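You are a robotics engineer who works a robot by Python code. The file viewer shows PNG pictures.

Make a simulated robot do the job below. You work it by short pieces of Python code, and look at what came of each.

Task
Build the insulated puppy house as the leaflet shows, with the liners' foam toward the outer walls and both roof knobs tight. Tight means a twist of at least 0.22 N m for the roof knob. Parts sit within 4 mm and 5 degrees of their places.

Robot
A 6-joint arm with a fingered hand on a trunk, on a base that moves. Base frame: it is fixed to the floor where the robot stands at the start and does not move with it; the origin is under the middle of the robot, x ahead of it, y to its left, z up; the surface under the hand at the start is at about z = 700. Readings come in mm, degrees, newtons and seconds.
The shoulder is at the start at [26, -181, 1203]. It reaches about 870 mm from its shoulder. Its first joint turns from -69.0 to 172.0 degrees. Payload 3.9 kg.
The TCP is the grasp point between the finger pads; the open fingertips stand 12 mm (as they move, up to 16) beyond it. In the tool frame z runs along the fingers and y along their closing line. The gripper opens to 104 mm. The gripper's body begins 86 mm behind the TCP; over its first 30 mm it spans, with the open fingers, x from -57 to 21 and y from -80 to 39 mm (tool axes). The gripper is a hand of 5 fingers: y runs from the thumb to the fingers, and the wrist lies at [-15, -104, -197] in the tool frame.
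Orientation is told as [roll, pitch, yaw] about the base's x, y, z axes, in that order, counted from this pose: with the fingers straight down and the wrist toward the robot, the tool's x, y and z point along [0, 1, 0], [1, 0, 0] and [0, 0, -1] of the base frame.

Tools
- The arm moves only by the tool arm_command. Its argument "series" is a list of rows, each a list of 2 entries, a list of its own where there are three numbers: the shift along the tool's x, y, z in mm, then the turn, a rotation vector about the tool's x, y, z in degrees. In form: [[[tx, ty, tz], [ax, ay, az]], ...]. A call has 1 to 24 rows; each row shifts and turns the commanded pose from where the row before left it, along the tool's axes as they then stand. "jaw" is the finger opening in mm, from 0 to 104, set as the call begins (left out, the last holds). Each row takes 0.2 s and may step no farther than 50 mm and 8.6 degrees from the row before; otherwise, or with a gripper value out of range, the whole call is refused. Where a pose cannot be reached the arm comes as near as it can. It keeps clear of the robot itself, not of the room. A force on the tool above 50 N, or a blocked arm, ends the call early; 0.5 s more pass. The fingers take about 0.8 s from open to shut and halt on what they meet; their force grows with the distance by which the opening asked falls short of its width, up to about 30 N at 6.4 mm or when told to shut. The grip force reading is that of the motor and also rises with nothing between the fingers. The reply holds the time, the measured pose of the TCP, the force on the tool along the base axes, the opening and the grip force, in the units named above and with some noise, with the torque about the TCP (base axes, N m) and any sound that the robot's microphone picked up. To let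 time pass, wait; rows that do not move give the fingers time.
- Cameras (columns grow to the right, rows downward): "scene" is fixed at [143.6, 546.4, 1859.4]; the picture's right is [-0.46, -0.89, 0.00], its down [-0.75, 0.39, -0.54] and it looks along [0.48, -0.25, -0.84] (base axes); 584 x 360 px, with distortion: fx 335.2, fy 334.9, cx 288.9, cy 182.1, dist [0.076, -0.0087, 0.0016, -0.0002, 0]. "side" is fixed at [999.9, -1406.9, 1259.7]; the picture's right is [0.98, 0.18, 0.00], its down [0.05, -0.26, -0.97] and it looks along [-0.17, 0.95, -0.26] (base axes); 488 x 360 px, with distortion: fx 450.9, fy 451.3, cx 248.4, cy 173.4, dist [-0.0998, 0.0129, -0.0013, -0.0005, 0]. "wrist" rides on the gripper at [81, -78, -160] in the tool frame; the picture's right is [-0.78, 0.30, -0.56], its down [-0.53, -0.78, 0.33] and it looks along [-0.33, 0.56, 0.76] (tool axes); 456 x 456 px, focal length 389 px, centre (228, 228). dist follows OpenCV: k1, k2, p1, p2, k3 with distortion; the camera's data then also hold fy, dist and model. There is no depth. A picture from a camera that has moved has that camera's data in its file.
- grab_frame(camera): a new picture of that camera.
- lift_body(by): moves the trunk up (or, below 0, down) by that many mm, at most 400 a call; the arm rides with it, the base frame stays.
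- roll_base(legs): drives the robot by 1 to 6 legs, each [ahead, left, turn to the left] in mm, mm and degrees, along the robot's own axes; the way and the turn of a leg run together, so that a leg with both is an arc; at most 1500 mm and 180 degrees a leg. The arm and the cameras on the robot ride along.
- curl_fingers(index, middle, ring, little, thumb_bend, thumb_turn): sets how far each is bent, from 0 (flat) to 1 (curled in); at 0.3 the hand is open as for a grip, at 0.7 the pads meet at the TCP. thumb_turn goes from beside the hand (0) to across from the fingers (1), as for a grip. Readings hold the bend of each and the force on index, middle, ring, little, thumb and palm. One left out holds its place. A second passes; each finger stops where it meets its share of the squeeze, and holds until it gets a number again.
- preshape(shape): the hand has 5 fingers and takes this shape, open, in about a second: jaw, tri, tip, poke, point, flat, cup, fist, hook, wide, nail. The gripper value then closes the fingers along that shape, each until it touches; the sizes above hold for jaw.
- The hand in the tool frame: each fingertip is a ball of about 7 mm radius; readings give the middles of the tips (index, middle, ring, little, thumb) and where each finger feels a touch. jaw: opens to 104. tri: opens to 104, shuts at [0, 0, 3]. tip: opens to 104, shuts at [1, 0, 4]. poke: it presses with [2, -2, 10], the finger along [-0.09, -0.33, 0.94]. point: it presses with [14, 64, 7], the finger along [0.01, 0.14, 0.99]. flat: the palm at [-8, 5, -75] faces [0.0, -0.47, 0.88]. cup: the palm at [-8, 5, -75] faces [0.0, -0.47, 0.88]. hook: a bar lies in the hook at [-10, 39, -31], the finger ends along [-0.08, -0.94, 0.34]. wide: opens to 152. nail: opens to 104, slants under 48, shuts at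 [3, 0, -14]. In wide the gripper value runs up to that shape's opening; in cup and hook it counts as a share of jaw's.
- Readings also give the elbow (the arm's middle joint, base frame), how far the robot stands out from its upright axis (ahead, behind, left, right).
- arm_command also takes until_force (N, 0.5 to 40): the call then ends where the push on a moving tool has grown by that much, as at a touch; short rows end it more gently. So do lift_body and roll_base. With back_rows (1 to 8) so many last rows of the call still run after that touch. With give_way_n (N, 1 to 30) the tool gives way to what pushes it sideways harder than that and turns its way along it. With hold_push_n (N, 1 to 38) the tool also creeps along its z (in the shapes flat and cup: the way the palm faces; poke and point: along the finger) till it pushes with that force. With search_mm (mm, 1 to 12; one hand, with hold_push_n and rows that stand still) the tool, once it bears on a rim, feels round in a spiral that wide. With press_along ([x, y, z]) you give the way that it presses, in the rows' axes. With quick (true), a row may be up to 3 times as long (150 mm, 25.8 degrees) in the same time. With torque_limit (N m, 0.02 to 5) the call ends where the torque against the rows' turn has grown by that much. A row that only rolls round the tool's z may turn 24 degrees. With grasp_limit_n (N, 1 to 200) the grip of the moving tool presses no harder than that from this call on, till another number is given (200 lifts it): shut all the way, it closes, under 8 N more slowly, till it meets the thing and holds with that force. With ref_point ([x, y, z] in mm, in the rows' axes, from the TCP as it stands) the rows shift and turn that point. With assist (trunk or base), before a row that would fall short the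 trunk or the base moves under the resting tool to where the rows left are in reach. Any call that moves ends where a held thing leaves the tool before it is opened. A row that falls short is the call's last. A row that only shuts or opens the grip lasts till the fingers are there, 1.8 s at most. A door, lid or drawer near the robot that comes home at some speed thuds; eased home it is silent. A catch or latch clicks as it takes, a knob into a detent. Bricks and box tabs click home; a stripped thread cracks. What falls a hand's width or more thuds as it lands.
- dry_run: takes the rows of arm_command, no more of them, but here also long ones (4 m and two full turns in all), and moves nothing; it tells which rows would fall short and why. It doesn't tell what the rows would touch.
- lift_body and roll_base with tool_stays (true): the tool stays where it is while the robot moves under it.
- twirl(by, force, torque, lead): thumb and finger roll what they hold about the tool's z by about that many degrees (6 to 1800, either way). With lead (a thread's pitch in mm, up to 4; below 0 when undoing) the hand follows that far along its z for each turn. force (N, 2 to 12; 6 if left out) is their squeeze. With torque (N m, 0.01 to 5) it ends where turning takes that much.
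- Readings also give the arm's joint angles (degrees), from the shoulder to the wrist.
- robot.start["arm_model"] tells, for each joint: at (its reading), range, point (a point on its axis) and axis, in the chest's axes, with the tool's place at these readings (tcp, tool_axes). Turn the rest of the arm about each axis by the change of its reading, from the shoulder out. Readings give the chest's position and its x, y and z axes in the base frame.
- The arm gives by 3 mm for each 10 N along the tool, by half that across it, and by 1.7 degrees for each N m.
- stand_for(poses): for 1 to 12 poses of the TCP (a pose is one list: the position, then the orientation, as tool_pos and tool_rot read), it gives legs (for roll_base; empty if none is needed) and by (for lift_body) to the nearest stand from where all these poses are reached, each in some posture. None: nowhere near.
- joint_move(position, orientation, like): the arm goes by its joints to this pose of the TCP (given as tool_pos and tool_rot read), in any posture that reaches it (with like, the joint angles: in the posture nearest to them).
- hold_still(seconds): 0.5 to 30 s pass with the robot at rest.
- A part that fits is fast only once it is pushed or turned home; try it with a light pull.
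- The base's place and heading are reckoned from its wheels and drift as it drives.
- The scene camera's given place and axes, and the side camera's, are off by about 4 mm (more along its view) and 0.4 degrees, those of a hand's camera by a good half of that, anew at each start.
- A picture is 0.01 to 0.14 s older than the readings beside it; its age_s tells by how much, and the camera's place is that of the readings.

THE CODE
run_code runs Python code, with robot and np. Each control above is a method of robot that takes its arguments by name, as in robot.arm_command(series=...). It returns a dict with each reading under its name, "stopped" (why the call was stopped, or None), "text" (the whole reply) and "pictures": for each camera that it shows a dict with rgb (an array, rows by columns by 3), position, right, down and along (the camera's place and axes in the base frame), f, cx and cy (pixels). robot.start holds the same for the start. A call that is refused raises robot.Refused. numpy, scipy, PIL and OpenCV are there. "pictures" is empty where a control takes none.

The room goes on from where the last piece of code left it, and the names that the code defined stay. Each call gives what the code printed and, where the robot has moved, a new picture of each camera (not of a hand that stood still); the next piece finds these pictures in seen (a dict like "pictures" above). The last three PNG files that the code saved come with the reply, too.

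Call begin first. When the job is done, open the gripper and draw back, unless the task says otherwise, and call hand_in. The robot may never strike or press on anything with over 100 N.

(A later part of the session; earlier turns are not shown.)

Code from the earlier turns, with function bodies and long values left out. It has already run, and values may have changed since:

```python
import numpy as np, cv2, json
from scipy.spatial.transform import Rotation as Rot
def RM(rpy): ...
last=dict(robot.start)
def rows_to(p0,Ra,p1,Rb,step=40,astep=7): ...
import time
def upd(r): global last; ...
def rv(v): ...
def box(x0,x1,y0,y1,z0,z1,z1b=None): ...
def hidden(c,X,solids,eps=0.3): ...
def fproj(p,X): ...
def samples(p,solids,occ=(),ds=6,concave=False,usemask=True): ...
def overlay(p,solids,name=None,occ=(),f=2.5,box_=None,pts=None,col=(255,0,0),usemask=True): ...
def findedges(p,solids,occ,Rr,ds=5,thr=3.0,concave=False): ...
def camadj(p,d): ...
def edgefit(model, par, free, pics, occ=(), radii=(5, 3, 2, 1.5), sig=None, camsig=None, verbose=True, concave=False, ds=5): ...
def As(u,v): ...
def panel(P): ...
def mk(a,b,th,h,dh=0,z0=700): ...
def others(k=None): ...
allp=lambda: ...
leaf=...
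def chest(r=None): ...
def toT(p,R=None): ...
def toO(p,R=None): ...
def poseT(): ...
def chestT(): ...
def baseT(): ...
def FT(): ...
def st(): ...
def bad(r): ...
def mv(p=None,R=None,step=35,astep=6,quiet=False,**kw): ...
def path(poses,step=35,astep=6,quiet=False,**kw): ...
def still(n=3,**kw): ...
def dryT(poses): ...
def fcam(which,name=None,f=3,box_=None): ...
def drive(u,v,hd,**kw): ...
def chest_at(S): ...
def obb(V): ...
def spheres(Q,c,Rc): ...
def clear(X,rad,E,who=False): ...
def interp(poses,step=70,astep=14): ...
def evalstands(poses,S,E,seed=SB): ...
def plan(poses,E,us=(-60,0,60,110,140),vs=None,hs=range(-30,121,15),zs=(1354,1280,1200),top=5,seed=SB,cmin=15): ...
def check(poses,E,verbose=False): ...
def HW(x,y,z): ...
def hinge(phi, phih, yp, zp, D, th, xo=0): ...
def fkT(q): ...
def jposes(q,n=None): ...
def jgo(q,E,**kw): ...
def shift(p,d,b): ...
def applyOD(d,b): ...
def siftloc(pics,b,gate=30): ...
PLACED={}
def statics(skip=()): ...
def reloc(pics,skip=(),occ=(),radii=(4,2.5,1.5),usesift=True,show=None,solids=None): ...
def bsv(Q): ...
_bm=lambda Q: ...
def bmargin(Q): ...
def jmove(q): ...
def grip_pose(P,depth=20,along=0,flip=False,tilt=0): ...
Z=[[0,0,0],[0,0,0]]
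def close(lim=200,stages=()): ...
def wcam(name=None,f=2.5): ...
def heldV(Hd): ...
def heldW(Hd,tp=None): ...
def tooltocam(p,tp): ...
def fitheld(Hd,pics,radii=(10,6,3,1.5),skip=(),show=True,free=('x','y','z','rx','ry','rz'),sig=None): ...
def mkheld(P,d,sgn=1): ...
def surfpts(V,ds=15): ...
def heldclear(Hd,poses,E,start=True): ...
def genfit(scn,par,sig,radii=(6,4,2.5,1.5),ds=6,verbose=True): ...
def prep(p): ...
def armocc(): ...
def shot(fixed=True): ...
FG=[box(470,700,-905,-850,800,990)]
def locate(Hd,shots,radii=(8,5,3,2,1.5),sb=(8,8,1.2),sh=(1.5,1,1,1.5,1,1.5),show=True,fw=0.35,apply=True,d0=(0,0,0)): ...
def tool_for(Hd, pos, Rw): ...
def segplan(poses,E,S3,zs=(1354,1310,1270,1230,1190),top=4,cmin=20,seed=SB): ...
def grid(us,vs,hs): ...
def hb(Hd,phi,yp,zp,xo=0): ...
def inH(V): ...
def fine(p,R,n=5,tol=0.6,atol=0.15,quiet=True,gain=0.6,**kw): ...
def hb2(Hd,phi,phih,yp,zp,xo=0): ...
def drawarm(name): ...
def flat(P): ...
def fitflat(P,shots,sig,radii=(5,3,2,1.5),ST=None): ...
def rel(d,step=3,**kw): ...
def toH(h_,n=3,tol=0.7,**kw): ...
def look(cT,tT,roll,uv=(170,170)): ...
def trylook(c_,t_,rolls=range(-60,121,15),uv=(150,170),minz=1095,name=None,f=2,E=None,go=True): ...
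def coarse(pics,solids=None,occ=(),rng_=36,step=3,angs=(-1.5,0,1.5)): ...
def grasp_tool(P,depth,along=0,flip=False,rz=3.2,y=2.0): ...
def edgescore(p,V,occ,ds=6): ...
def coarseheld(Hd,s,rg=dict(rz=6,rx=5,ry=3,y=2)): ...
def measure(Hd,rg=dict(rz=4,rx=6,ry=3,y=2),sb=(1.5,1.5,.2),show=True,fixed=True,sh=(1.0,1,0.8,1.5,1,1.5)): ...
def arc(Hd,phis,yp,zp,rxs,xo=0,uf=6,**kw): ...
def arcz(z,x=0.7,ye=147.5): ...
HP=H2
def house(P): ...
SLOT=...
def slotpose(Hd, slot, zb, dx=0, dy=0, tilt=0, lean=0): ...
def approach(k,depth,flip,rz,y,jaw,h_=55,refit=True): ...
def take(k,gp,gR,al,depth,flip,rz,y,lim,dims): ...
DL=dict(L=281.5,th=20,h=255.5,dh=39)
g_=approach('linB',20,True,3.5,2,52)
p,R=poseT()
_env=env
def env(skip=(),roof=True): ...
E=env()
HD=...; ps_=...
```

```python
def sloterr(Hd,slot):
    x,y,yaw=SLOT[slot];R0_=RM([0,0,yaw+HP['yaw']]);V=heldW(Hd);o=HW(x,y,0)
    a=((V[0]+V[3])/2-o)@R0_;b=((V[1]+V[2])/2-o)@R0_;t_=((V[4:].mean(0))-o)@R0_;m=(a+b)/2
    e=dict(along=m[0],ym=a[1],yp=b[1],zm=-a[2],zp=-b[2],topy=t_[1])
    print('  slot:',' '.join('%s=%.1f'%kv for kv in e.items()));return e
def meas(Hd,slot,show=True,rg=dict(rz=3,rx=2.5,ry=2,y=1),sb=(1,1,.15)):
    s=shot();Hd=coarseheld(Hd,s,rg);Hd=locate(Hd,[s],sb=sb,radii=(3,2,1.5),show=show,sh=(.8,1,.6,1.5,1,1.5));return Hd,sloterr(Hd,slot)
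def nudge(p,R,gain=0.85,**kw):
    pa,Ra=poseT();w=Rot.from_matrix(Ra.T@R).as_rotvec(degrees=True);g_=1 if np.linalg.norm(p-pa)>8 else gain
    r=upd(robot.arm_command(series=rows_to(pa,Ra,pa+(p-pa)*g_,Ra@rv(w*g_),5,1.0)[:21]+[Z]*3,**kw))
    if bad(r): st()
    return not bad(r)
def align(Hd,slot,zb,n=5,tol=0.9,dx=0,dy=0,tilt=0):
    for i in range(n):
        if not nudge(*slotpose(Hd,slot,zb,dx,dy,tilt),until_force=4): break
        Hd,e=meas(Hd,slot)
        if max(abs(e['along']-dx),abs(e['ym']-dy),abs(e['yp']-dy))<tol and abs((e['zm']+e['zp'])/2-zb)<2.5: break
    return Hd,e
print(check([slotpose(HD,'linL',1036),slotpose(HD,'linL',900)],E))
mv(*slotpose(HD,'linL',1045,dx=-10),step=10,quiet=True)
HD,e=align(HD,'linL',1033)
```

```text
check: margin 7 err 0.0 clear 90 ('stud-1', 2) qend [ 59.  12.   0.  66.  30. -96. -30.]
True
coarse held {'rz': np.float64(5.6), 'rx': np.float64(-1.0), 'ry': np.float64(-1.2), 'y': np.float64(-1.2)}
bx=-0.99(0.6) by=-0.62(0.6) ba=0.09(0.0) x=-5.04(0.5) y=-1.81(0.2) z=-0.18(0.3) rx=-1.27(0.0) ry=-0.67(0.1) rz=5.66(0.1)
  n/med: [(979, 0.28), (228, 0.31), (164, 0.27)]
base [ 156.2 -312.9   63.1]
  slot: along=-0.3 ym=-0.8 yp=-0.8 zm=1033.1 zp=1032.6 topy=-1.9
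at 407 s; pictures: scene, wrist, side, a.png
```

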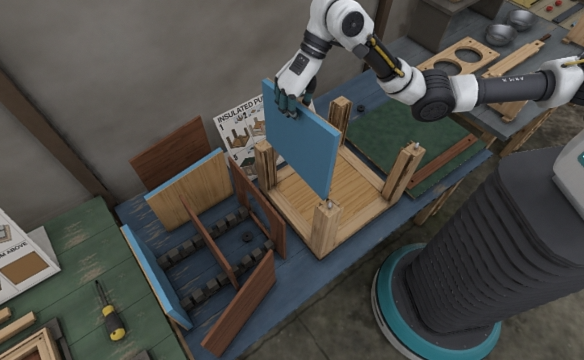

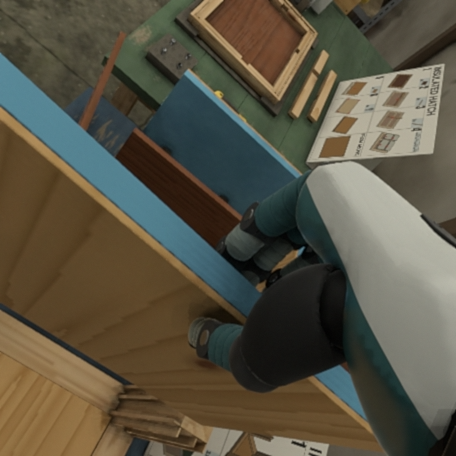

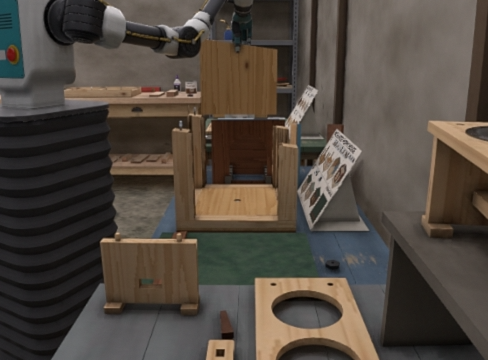

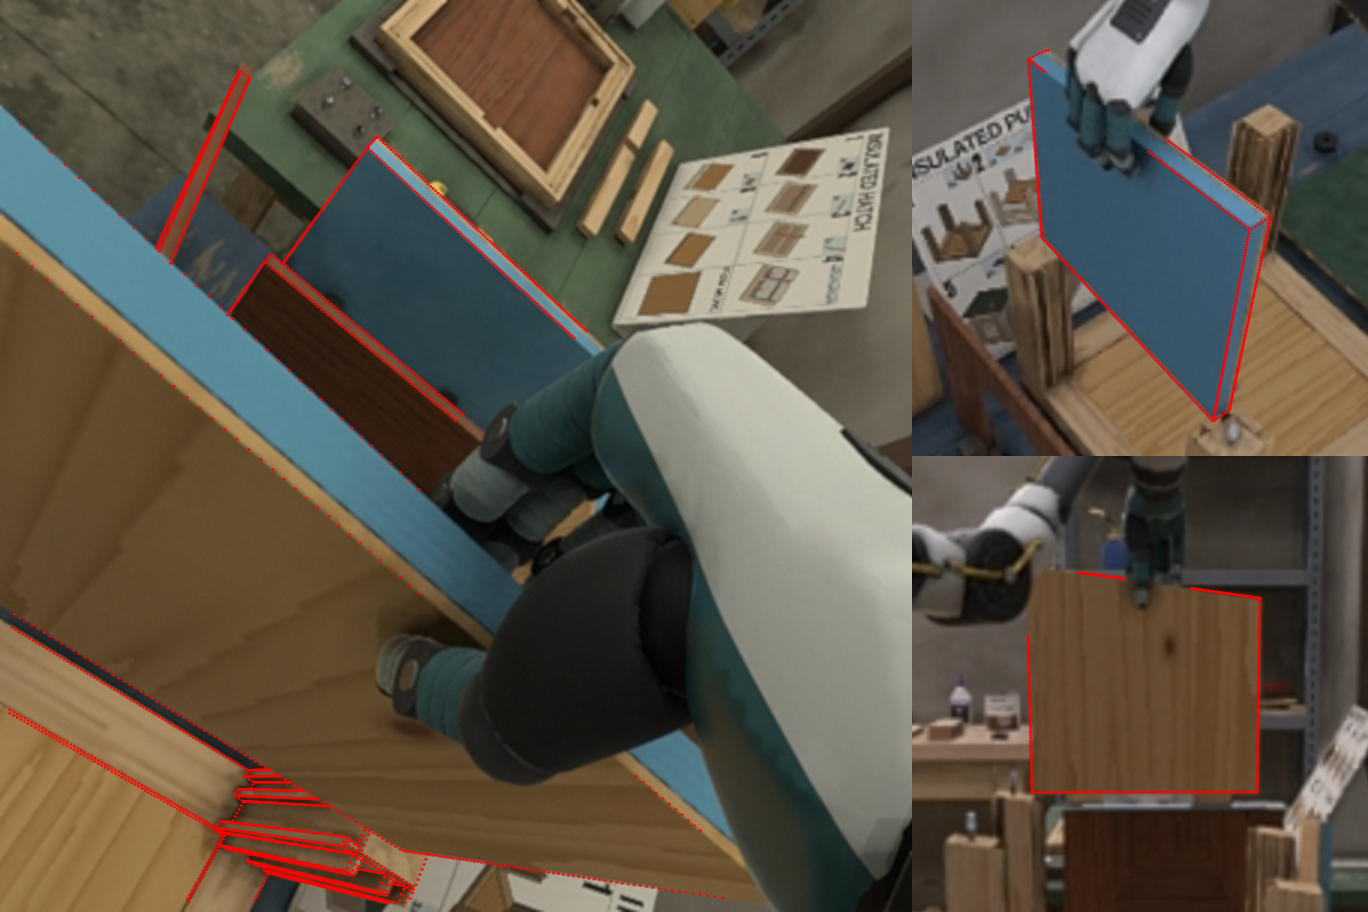

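```python
def slotmove(slot,dx=0,dy=0,dz=0,**kw):
    R0_=RM([0,0,SLOT[slot][2]+HP['yaw']]);return rel(R0_@np.array([dx,dy,-dz],float),**kw)
slotmove('linL',-1,0.6,-38,step=3,until_force=3)
HD,e=meas(HD,'linL')
```

```text
H [  -4.4  168.4 1230.3] rot [ 0.6  1.  95.9] F [-0.   0.5 -2. ] M [0.03, 0.03, -0.02] op 13.1 ff [11.3, 4.5, 3.1, 0.1, 18.7, 0.0] 
coarse held {'rz': np.float64(5.2), 'rx': np.float64(-0.8), 'ry': np.float64(-0.7), 'y': np.float64(-1.8)}
bx=0.21(0.6) by=0.78(0.6) ba=-0.14(0.0) x=-5.17(0.5) y=-2.51(0.2) z=-0.00(0.3) rx=-1.08(0.0) ry=-0.05(0.1) rz=5.28(0.1)
  n/med: [(947, 0.27), (213, 0.28), (166, 0.23)]
base [ 156.4 -312.1   62.9]
  slot: along=-0.2 ym=-1.5 yp=-2.6 zm=993.1 zp=995.5 topy=-2.2
at 410 s; pictures: scene, wrist, side, a.png
```

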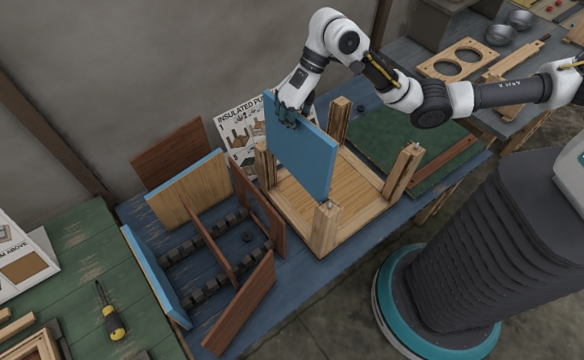

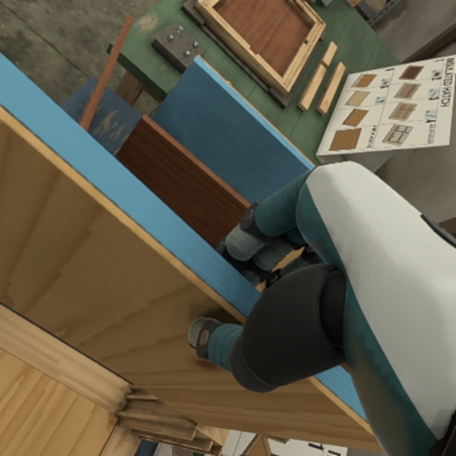

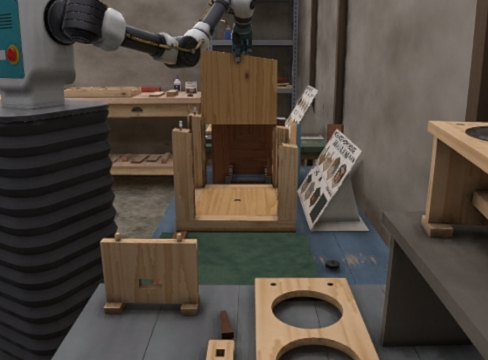

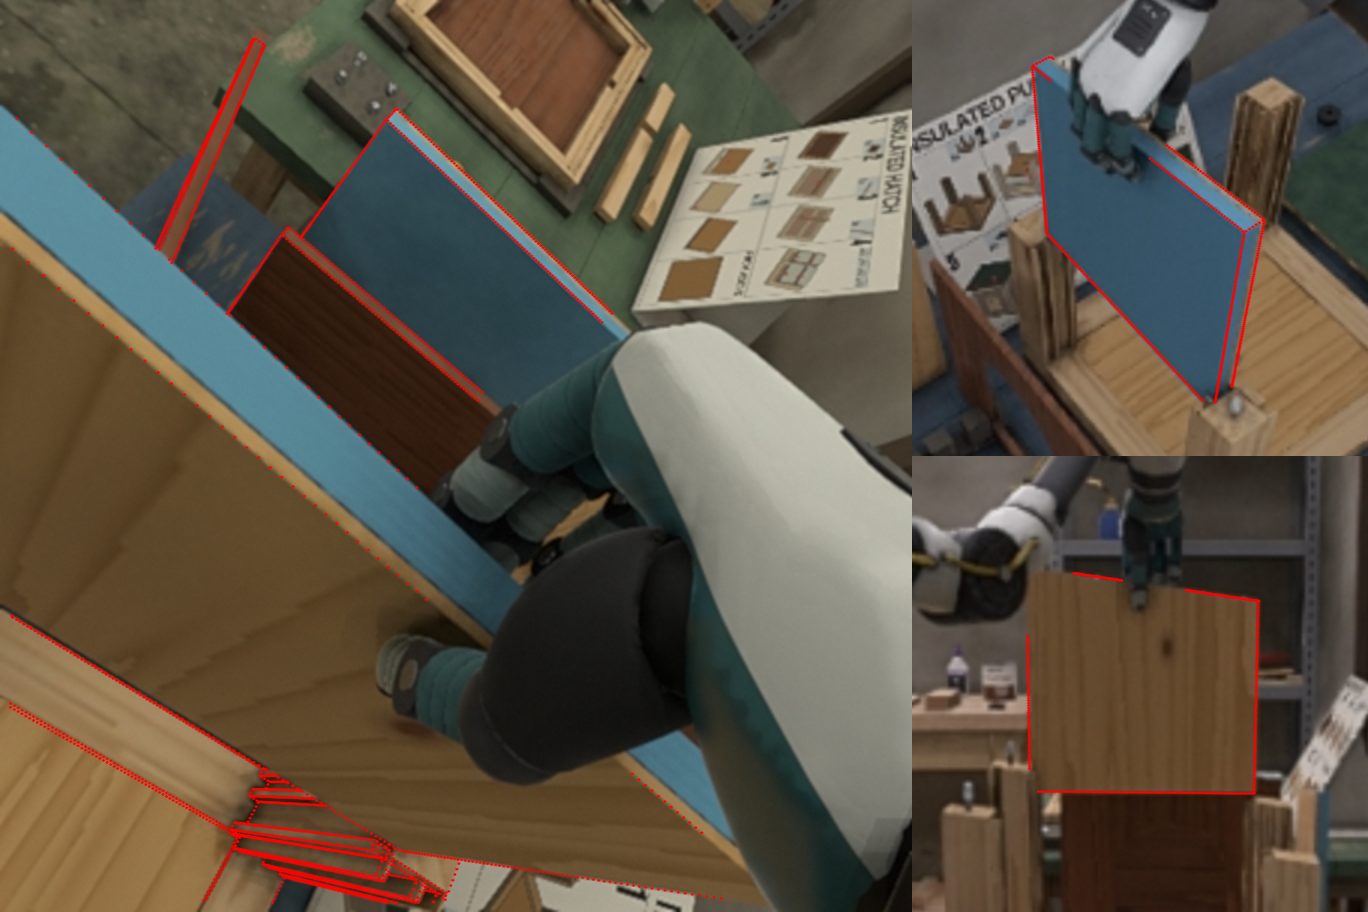

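```python
slotmove('linL',0,0,-30,step=3,until_force=3)
if not last['stopped']:
    HD,e=meas(HD,'linL')
    print(check([slotpose(HD,'linL',745)],E))
```

```text
H [  -3.5  167.6 1211.9] rot [ 0.5  1.  95.7] F [-0.5  0.1 -0.9] M [0.0, -0.08, 0.02] op 13.2 ff [11.1, 4.6, 2.8, 0.0, 18.5, 0.0] stopped in row 9: the force on the tool
at 412 s; pictures: scene, wrist, side
```

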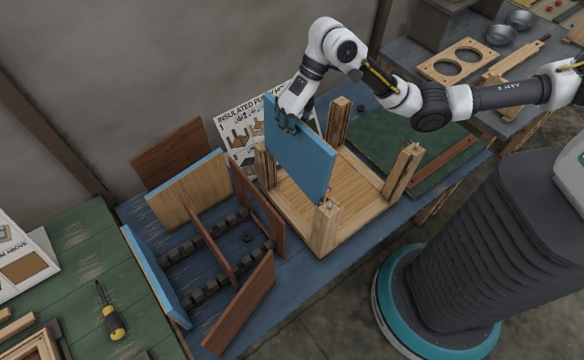

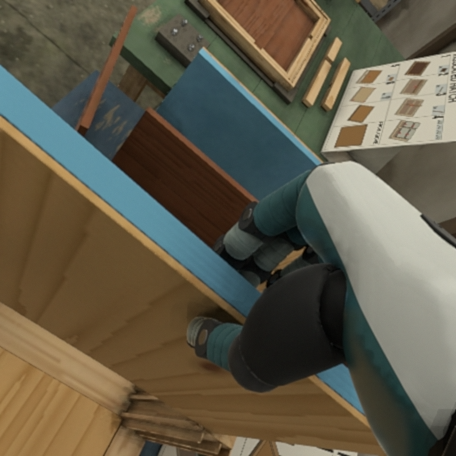

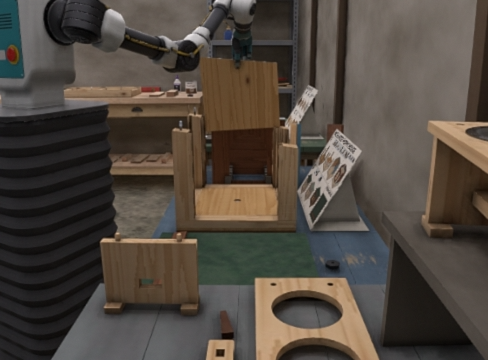

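```python
HD,e=meas(HD,'linL',rg=dict(rz=3,rx=2.5,ry=6,y=1));print(inH(heldW(HD)))
```

```text
coarse held {'rz': np.float64(3.8), 'rx': np.float64(-1.6), 'ry': np.float64(0.5), 'y': np.float64(-2.5)}
bx=-0.19(0.6) by=1.43(0.6) ba=-0.03(0.0) x=-5.04(0.7) y=-2.00(0.2) z=0.50(0.4) rx=-1.50(0.1) ry=-0.02(0.2) rz=4.29(0.1)
  n/med: [(917, 0.34), (178, 0.71), (121, 0.74)]
base [ 156.2 -310.7   62.9]
  slot: along=0.2 ym=4.1 yp=-1.8 zm=974.3 zp=976.5 topy=-0.9
[[ 140.7  162.1  974.2]
 [-140.7  156.2  976.5]
 [-141.1  176.2  976.6]
 [ 140.3  182.1  974.4]
 [ 142.7  160.3 1210.2]
 [-138.4  154.1 1251.4]
 [-138.9  174.1 1251.6]
 [ 142.2  180.2 1210.3]]
at 412 s; pictures: a.png
```

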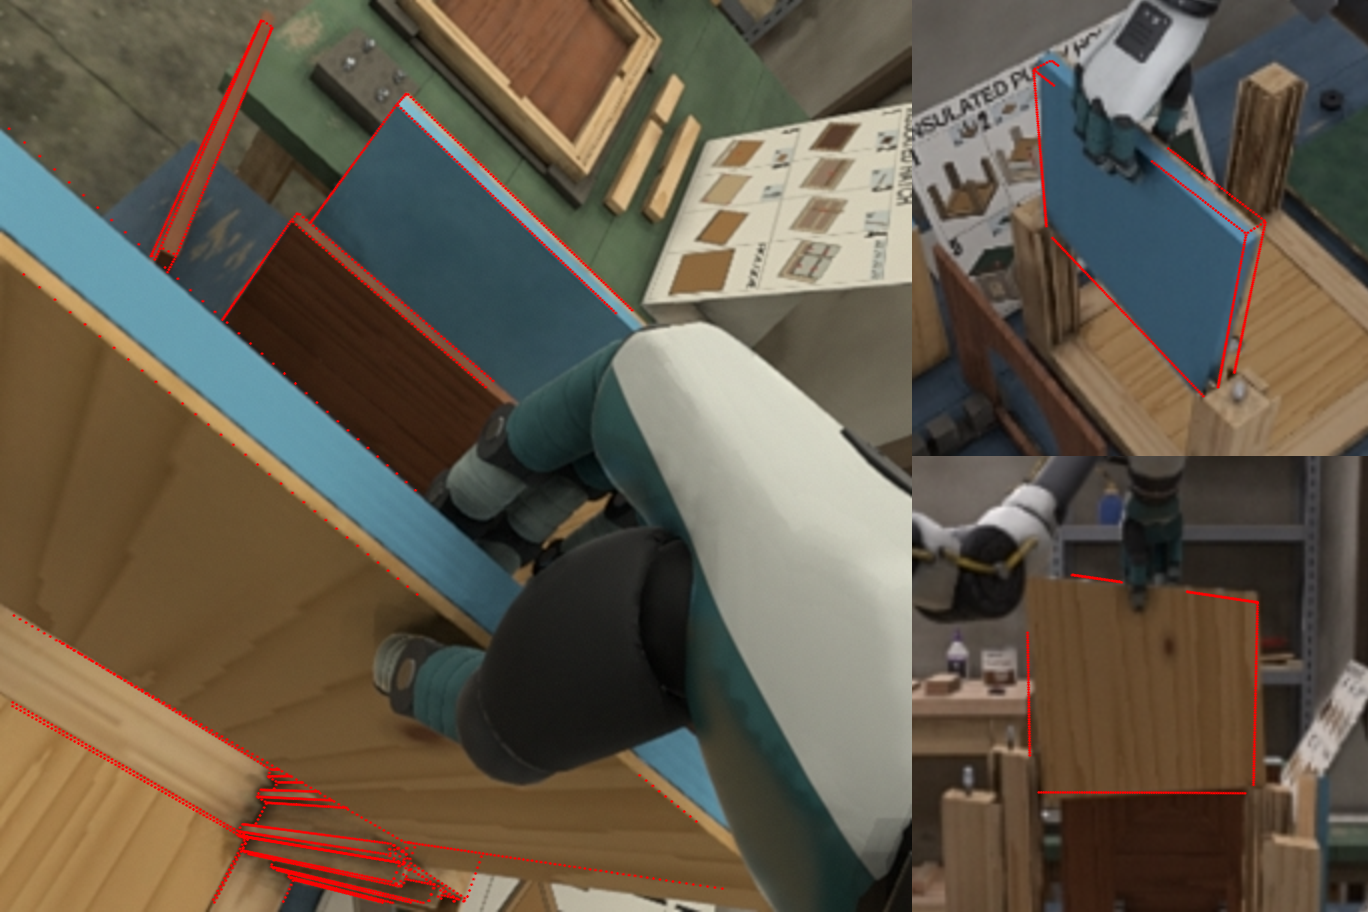

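```python
def coarseheld(Hd,s,rg=dict(rz=6,rx=5,ry=3,y=2)):
    p,R=s['tp'];ST=statics()+leaf;W=lambda q:heldV(q)@R.T+p
    fs=[edgescore(s['w'],W(Hd),ST)]+([edgescore(s['sc'],W(Hd),ST+s['arm']),edgescore(s['sd'],W(Hd),ST+s['arm']+FG)] if 'sc' in s else [])
    f=lambda q:sum(fn(W(q)) for fn in fs);ar=lambda k,st_:Hd[k]+np.arange(-np.ceil(rg[k]/st_),np.ceil(rg[k]/st_)+.01)*st_
    c_=sorted([(f({**Hd,'rx':a,'ry':b,'rz':c}),a,b,c) for a in ar('rx',.7) for b in ar('ry',.7) for c in ar('rz',.9)],reverse=True)[:6];best=None
    for _,a,b,c in c_:
        q={**Hd,'rx':a,'ry':b,'rz':c}
        for it in range(2):
            for k,st_ in (('y',.6),('rz',.3),('rx',.25),('ry',.25)):
                sc_,q[k]=max((f({**q,k:q[k]+d*st_}),q[k]+d*st_) for d in (-2,-1,0,1,2) if k!='y' or abs(q[k]+d*st_-Hd[k])<=rg['y']+.01)
        if best is None or sc_>best[0]: best=(sc_,q)
    q=best[1];print('coarse held',{k:round(float(q[k]),1) for k in rg});return q
t=time.time();HD,e=meas(HD,'linL',rg=dict(rz=3,rx=2,ry=5,y=1));print(inH(heldW(HD)),time.time()-t)
```

```text
coarse held {'rz': 6.1, 'rx': -1.2, 'ry': -3.6, 'y': -2.0}
bx=0.03(0.6) by=0.36(0.6) ba=-0.02(0.0) x=-4.67(0.5) y=-2.00(0.2) z=0.30(0.3) rx=-1.11(0.0) ry=-3.82(0.1) rz=6.27(0.1)
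  n/med: [(939, 0.29), (216, 0.37), (178, 0.34)]
base [ 156.2 -310.3   62.9]
  slot: along=-15.4 ym=-1.6 yp=2.2 zm=984.3 zp=967.7 topy=-0.7
[[ 155.8  156.5  984.2]
 [-125.2  160.3  967.7]
 [-124.9  180.3  967.8]
 [ 156.1  176.5  984.3]
 [ 141.9  155.6 1219.8]
 [-141.4  159.2 1242.2]
 [-141.1  179.2 1242.3]
 [ 142.2  175.6 1219.9]] 4.54549765586853
at 412 s; pictures: a.png
```

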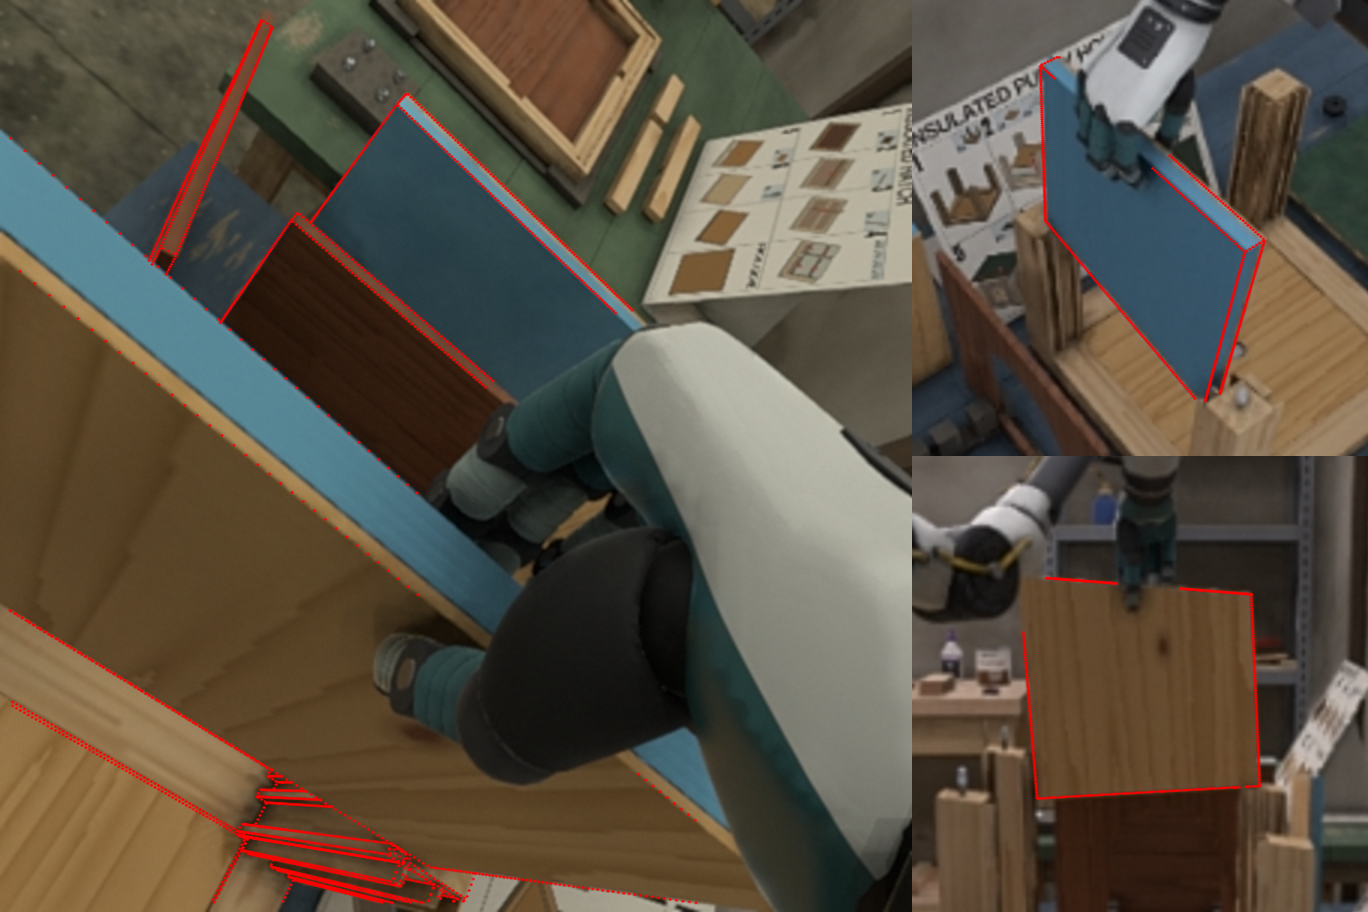

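```python
slotmove('linL',-4,0,70,step=4,until_force=4)
HD,e=meas(HD,'linL',rg=dict(rz=3,rx=2,ry=5,y=1))
HD,e=align(HD,'linL',1032,dy=0)
```

```text
H [   2.9  170.  1281.4] rot [ 0.6  1.  95.7] F [ 0.1  0.2 -1.9] M [0.0, 0.03, -0.03] op 13.2 ff [10.3, 4.4, 2.9, 0.0, 17.4, 0.1] 
coarse held {'rz': 5.7, 'rx': 0.3, 'ry': -1.0, 'y': -1.4}
bx=0.02(0.6) by=-1.32(0.6) ba=-0.04(0.0) x=-4.97(0.6) y=-1.28(0.2) z=-0.27(0.3) rx=0.26(0.0) ry=-0.88(0.1) rz=5.30(0.1)
  n/med: [(929, 0.31), (197, 0.56), (145, 0.18)]
base [ 156.2 -311.7   62.8]
  slot: along=-9.8 ym=-5.4 yp=-6.1 zm=1046.6 zp=1044.8 topy=-0.1
coarse held {'rz': 5.3, 'rx': -1.1, 'ry': -1.3, 'y': -1.9}
bx=-0.04(0.6) by=0.19(0.6) ba=0.10(0.0) x=-4.59(0.5) y=-2.19(0.2) z=0.35(0.3) rx=-1.12(0.0) ry=-1.05(0.1) rz=5.45(0.1)
  n/med: [(926, 0.26), (227, 0.27), (161, 0.22)]
base [ 156.2 -311.5   62.9]
  slot: along=2.6 ym=5.0 yp=4.6 zm=1031.8 zp=1032.8 topy=-0.8
coarse held {'rz': 6.3, 'rx': -0.2, 'ry': -1.0, 'y': -1.6}
bx=-0.42(0.6) by=-1.24(0.6) ba=-0.04(0.0) x=-5.55(0.6) y=-0.57(0.2) z=-0.55(0.4) rx=0.04(0.0) ry=-1.30(0.1) rz=5.48(0.1)
  n/med: [(911, 0.32), (216, 0.62), (140, 0.17)]
base [ 155.8 -312.7   62.9]
  slot: along=-1.5 ym=-5.4 yp=-4.1 zm=1033.6 zp=1032.2 topy=-0.4
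coarse held {'rz': 4.9, 'rx': -0.7, 'ry': -1.6, 'y': -0.6}
bx=1.15(0.6) by=0.06(0.6) ba=0.01(0.0) x=-4.11(0.5) y=-0.98(0.2) z=0.61(0.3) rx=-0.91(0.0) ry=-1.21(0.1) rz=5.49(0.1)
  n/med: [(938, 0.25), (225, 0.26), (166, 0.36)]
base [ 156.9 -312.7   62.9]
  slot: along=-0.8 ym=2.5 yp=4.3 zm=1030.8 zp=1030.8 topy=0.5
coarse held {'rz': 5.8, 'rx': -0.7, 'ry': -1.7, 'y': -0.4}
bx=0.25(0.6) by=-0.76(0.6) ba=0.10(0.0) x=-4.92(0.5) y=-0.78(0.2) z=0.51(0.3) rx=-0.88(0.0) ry=-1.51(0.1) rz=5.97(0.1)
  n/med: [(926, 0.24), (227, 0.33), (162, 0.22)]
base [ 157.2 -313.4   63. ]
  slot: along=1.1 ym=3.1 yp=3.4 zm=1032.4 zp=1031.0 topy=0.5
coarse held {'rz': 6.0, 'rx': -0.6, 'ry': -2.2, 'y': -0.2}
bx=-1.44(0.6) by=0.09(0.6) ba=0.01(0.0) x=-5.99(0.5) y=-0.70(0.2) z=-0.10(0.3) rx=-0.74(0.0) ry=-1.93(0.1) rz=5.79(0.1)
  n/med: [(963, 0.27), (227, 0.34), (142, 0.2)]
base [ 155.7 -313.3   63. ]
  slot: along=-2.2 ym=0.4 yp=0.3 zm=1034.5 zp=1032.2 topy=0.8
at 422 s; pictures: scene, wrist, side, a.png
```

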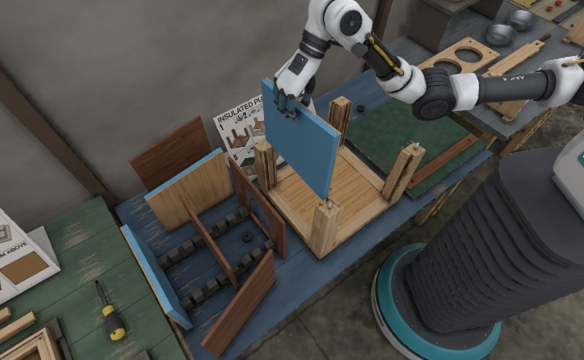

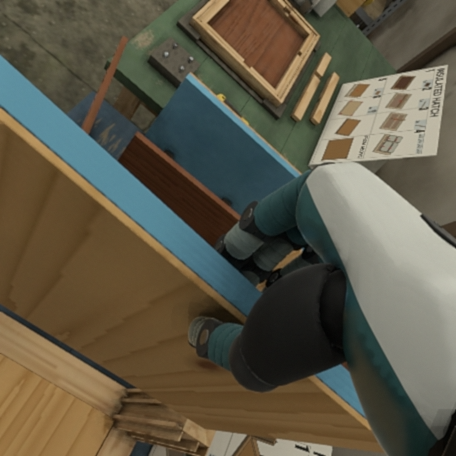

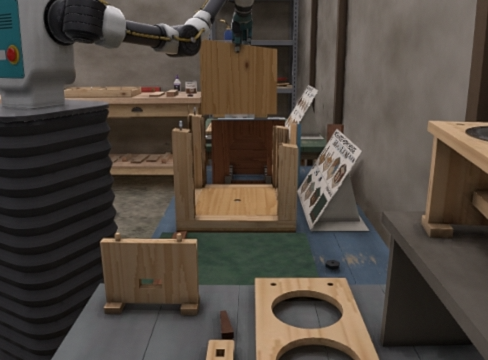

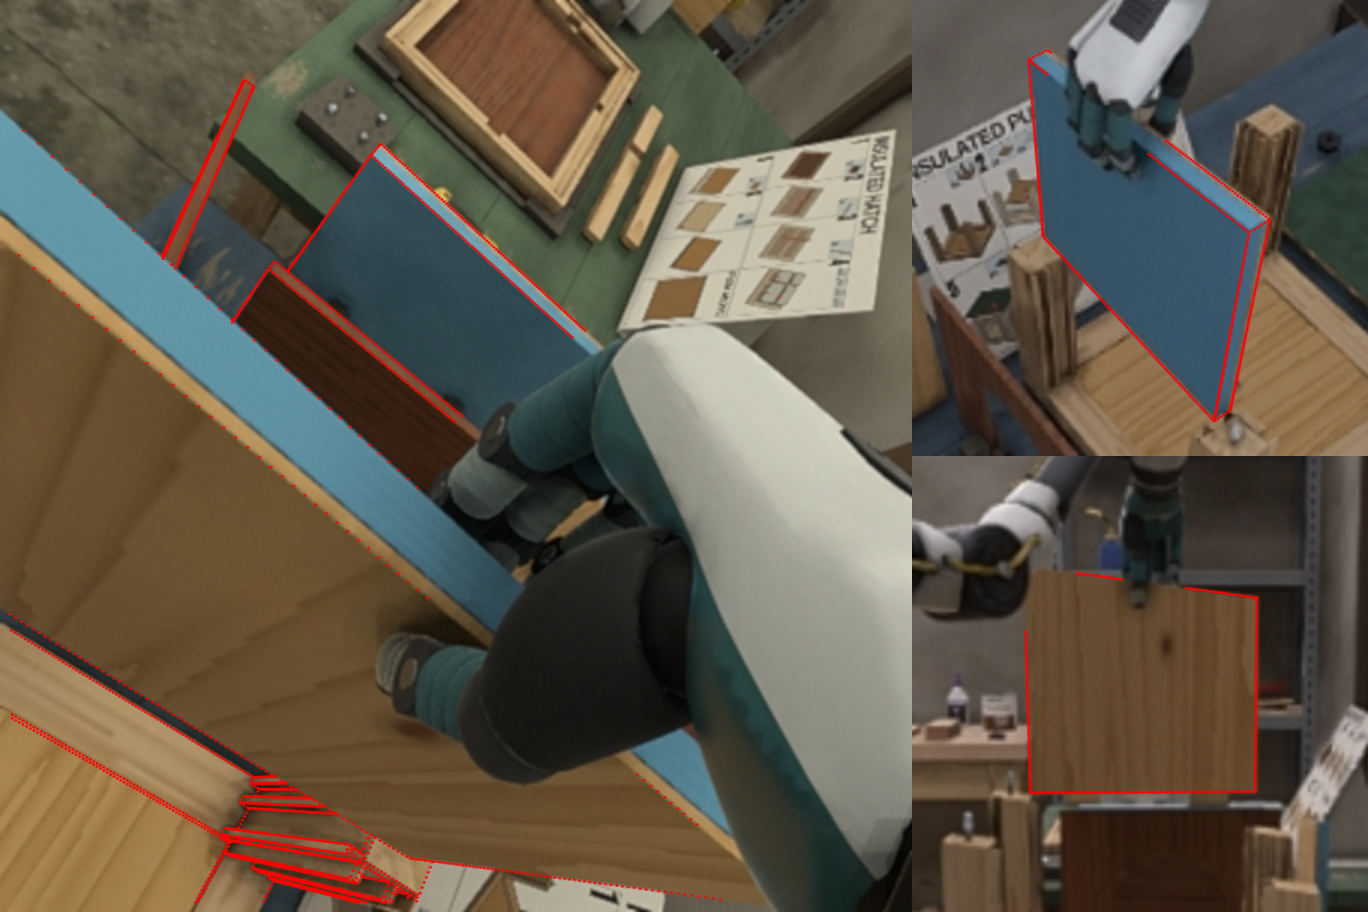

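```python
import time
st()
HD,e=meas(HD,'linL')
print(HD,e)
fcam('scene','s.png',3,None) if False else None
```

```text
T pos [ 691.   145.3 1269.4] rot [ 1.5  0.8 96. ] F [-0.1  0.6 -2.9] M [0.04, -0.02, 0.01] open 12.3 grip 20.5 ff [9.5, 5.1, 3.1, 0.1, 17.8, 0.0] q [  76   11    0   59   28 -106  -28] stop None
   | mean force: [0.07, -0.06, -1.57]
   | touch: [[7.3, 8.3, 4.1], [-10.1, 7.4, 3.3], [-27.0, 5.4, 1.5], -, [-0.4, -11.6, 3.1]]
coarse held {'rz': 5.8, 'rx': -0.7, 'ry': -2.2, 'y': -0.7}
bx=-0.63(0.6) by=0.24(0.6) ba=-0.03(0.0) x=-6.51(0.5) y=-0.82(0.2) z=-0.20(0.3) rx=-0.76(0.0) ry=-1.86(0.1) rz=5.74(0.1)
  n/med: [(963, 0.28), (226, 0.32), (140, 0.21)]
base [ 155.1 -313.1   63. ]
  slot: along=-2.0 ym=0.4 yp=0.2 zm=1034.4 zp=1032.5 topy=0.7
{'L': 281.5, 'th': 20, 'h': 255.5, 'dh': -39, 'd': np.float64(19.50195921996013), 'x': np.float64(-6.506171503690419), 'y': np.float64(-0.8227684851492236), 'z': np.float64(-0.2017933939008412), 'rx': np.float64(-0.7606449606007598), 'ry': np.float64(-1.8554364997134738), 'rz': np.float64(5.738989769749074)} {'along': np.float64(-2.0103186918258444), 'ym': np.float64(0.43643596431402687), 'yp': np.float64(0.21479576154911562), 'zm': np.float64(1034.4381901995607), 'zp': np.float64(1032.4637654748733), 'topy': np.float64(0.7426082287662938)}
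at 422 s; pictures: a.png
```

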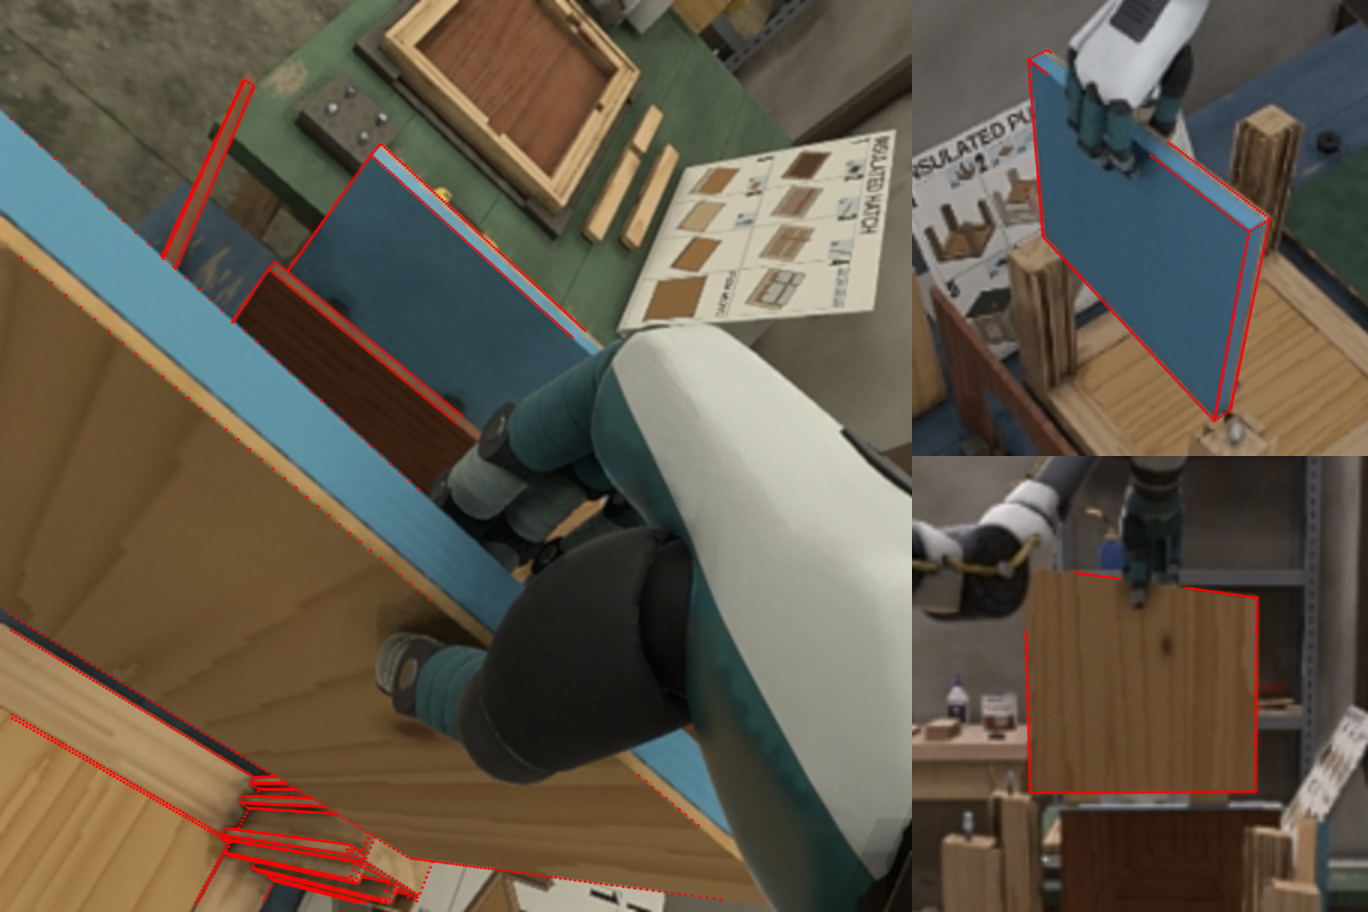

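```python
slotmove('linL',dx=1.5,dz=-2)
slotmove('linL',dz=-18,step=2,until_force=2)
HD,e=meas(HD,'linL')
```

```text
H [  -7.4  167.4 1267.2] rot [ 1.5  0.8 96. ] F [ 0.2 -0.1 -2.1] M [0.01, -0.02, 0.01] op 12.3 ff [9.4, 5.2, 3.1, 0.0, 17.8, 0.1] 
H [  -7.1  165.6 1247.4] rot [ 1.5  0.8 96. ] F [-0.1  0.1 -1.6] M [0.02, 0.01, 0.04] op 13.0 ff [9.6, 5.6, 2.9, 0.0, 18.0, 0.0] 
coarse held {'rz': 5.7, 'rx': -0.5, 'ry': -0.9, 'y': -0.2}
bx=1.35(0.6) by=0.98(0.6) ba=-0.04(0.0) x=-6.98(0.6) y=-0.35(0.2) z=-0.55(0.3) rx=-0.49(0.0) ry=-0.95(0.1) rz=5.61(0.1)
  n/med: [(932, 0.3), (221, 0.45), (166, 0.37)]
base [ 156.5 -312.1   63. ]
  slot: along=0.4 ym=-2.9 yp=-3.5 zm=1010.6 zp=1013.0 topy=-1.4
at 426 s; pictures: scene, wrist, side, a.png
```

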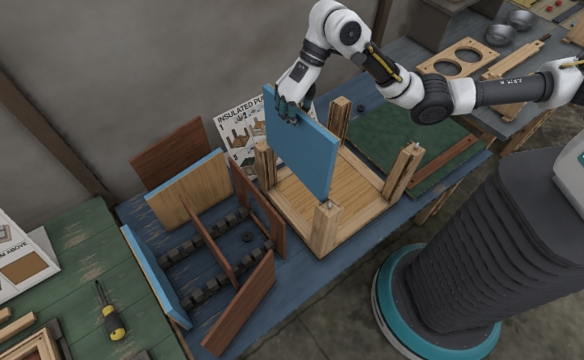

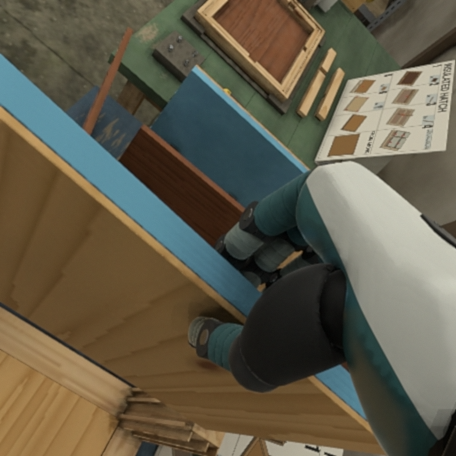

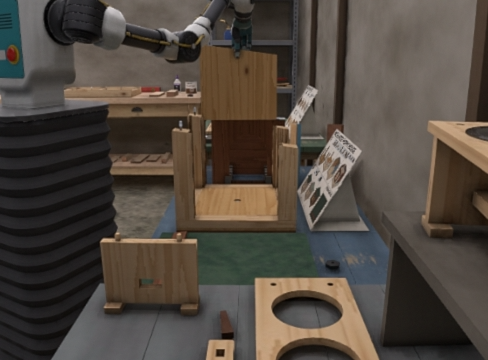

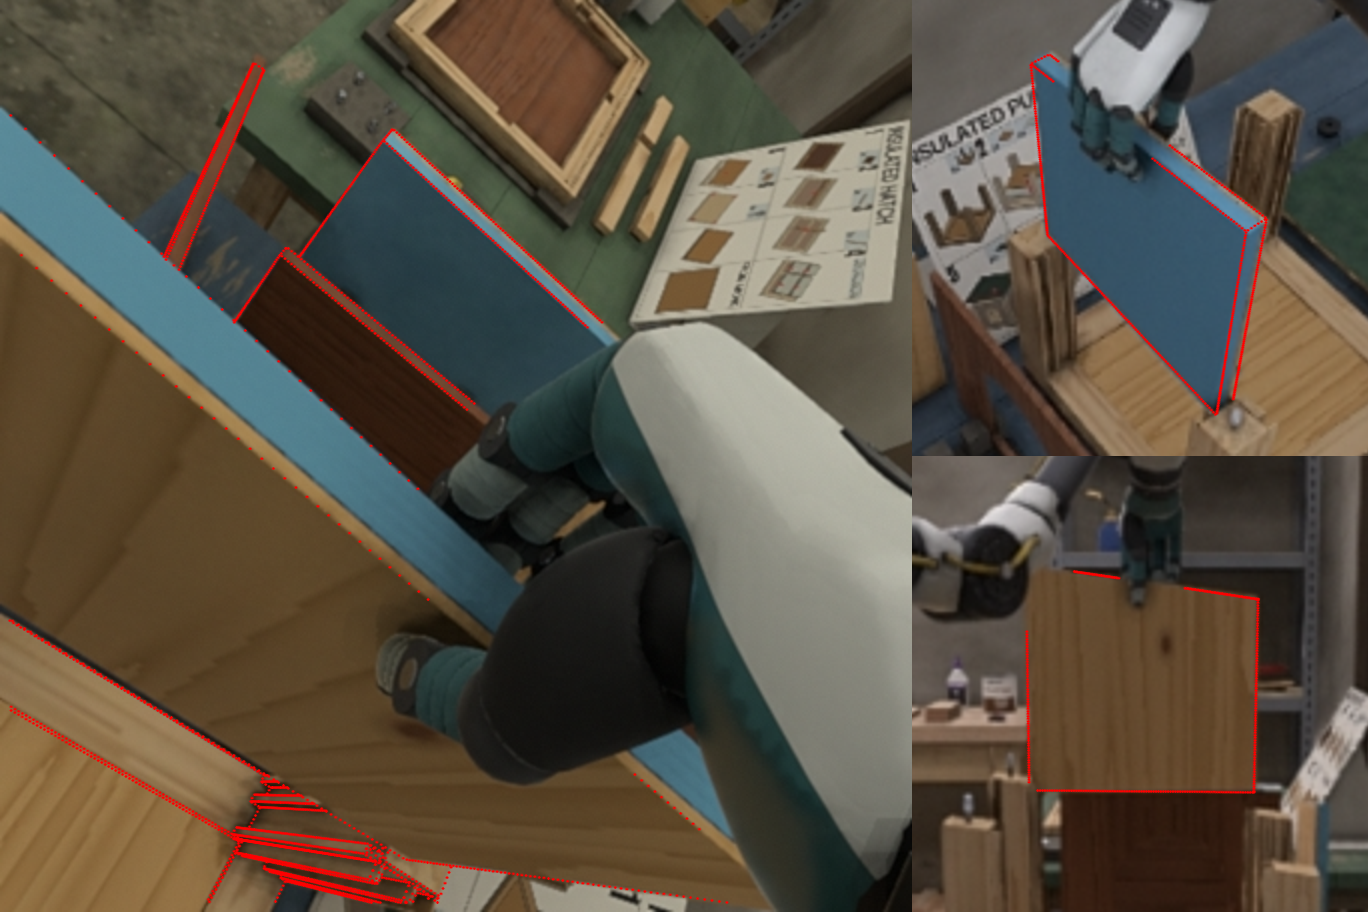

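```python
slotmove('linL',dx=1.0,dy=1.0,dz=-19,step=2,until_force=2)
HD,e=meas(HD,'linL')
```

```text
H [  -4.8  167.2 1228.9] rot [ 1.5  0.8 96. ] F [-0.2  0.  -2. ] M [-0.04, 0.02, 0.04] op 13.0 ff [9.6, 5.5, 2.8, 0.1, 18.0, 0.0] 
coarse held {'rz': 5.6, 'rx': -0.7, 'ry': -1.2, 'y': 0.3}
bx=-0.07(0.6) by=-0.87(0.6) ba=0.02(0.0) x=-6.23(0.5) y=0.30(0.2) z=-0.17(0.3) rx=-0.70(0.0) ry=-1.36(0.1) rz=5.87(0.1)
  n/med: [(912, 0.27), (216, 0.34), (164, 0.28)]
base [ 156.4 -313.    63. ]
  slot: along=-0.8 ym=-1.6 yp=-1.0 zm=992.7 zp=993.1 topy=-0.5
at 429 s; pictures: scene, wrist, side, a.png
```

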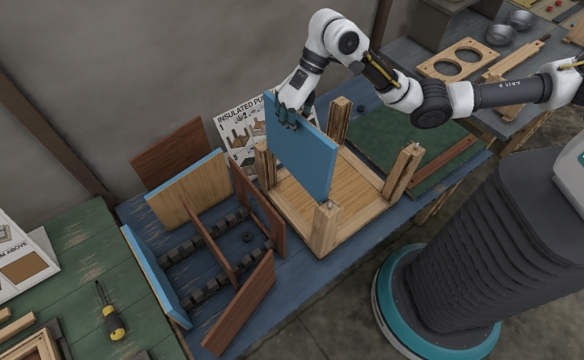

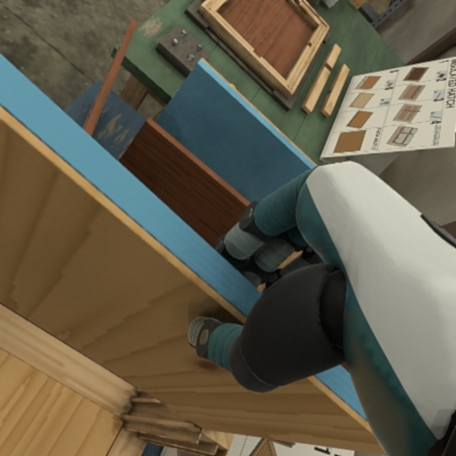

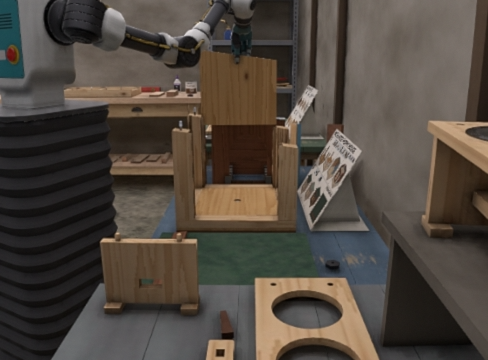

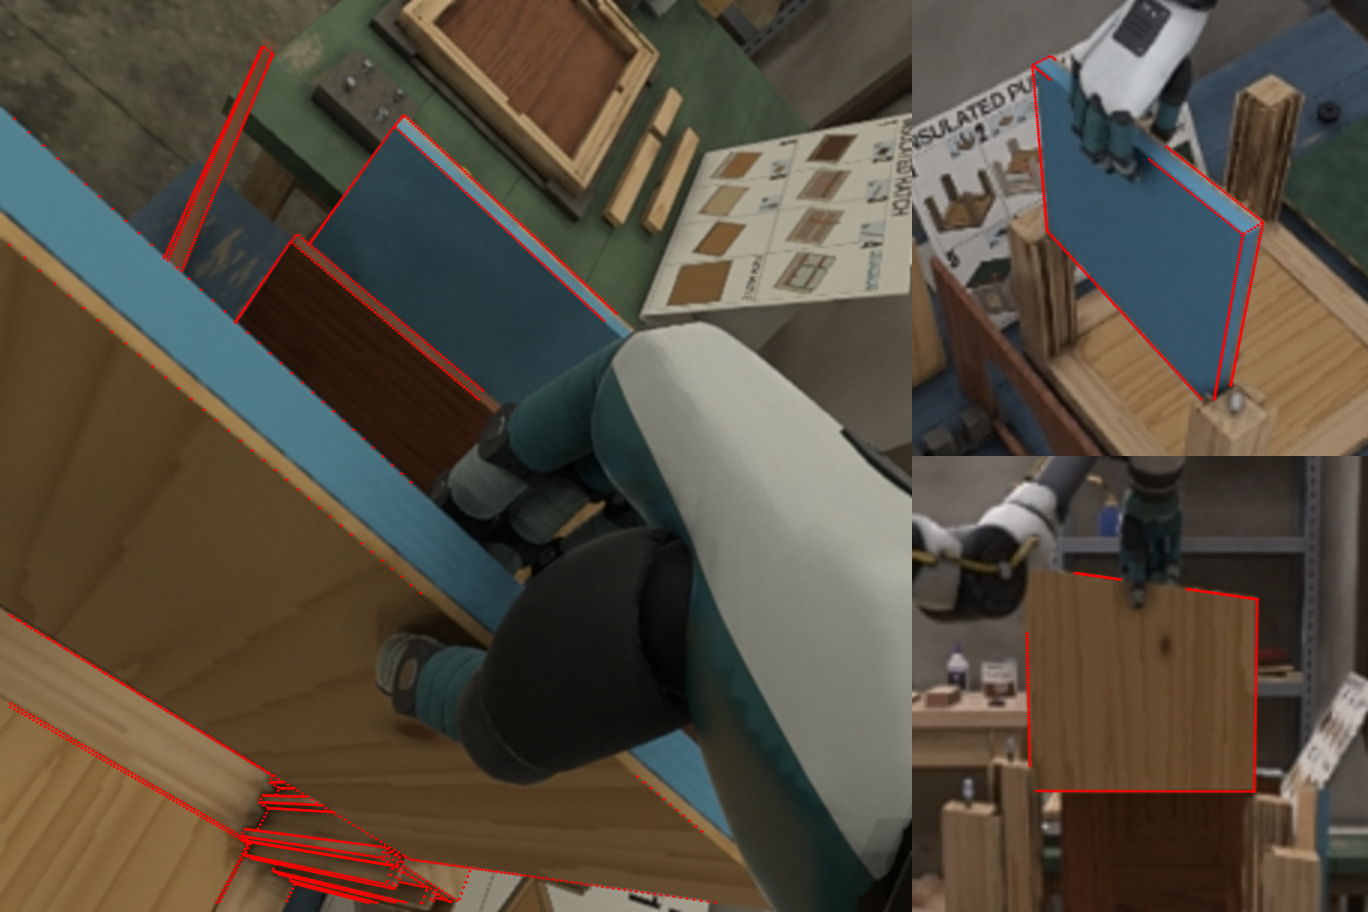

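```python
slotmove('linL',dx=1.5,dy=0.7,dz=-3,step=2,until_force=2)
slotmove('linL',dz=-12,step=1.5,until_force=2)
HD,e=meas(HD,'linL')
```

```text
H [  -8.1  169.5 1225.9] rot [ 1.5  0.8 96. ] F [ 0.1  0.2 -2.1] M [0.02, -0.02, 0.03] op 13.0 ff [9.5, 5.5, 3.0, 0.1, 18.1, 0.1] 
H [  -7.1  169.2 1213.6] rot [ 1.5  0.8 96. ] F [ 0.1  0.  -1.9] M [-0.01, 0.03, 0.01] op 13.0 ff [9.5, 5.9, 3.0, 0.0, 18.2, 0.0] 
coarse held {'rz': 5.6, 'rx': -0.8, 'ry': -2.3, 'y': -0.3}
bx=-0.03(0.6) by=-0.63(0.6) ba=0.03(0.0) x=-5.30(0.5) y=-0.80(0.2) z=0.91(0.3) rx=-0.83(0.0) ry=-1.55(0.1) rz=5.81(0.1)
  n/med: [(900, 0.22), (206, 0.43), (156, 0.29)]
base [ 156.4 -313.6   63. ]
  slot: along=1.6 ym=0.3 yp=0.4 zm=976.8 zp=976.3 topy=0.6
at 432 s; pictures: scene, wrist, side, a.png
```

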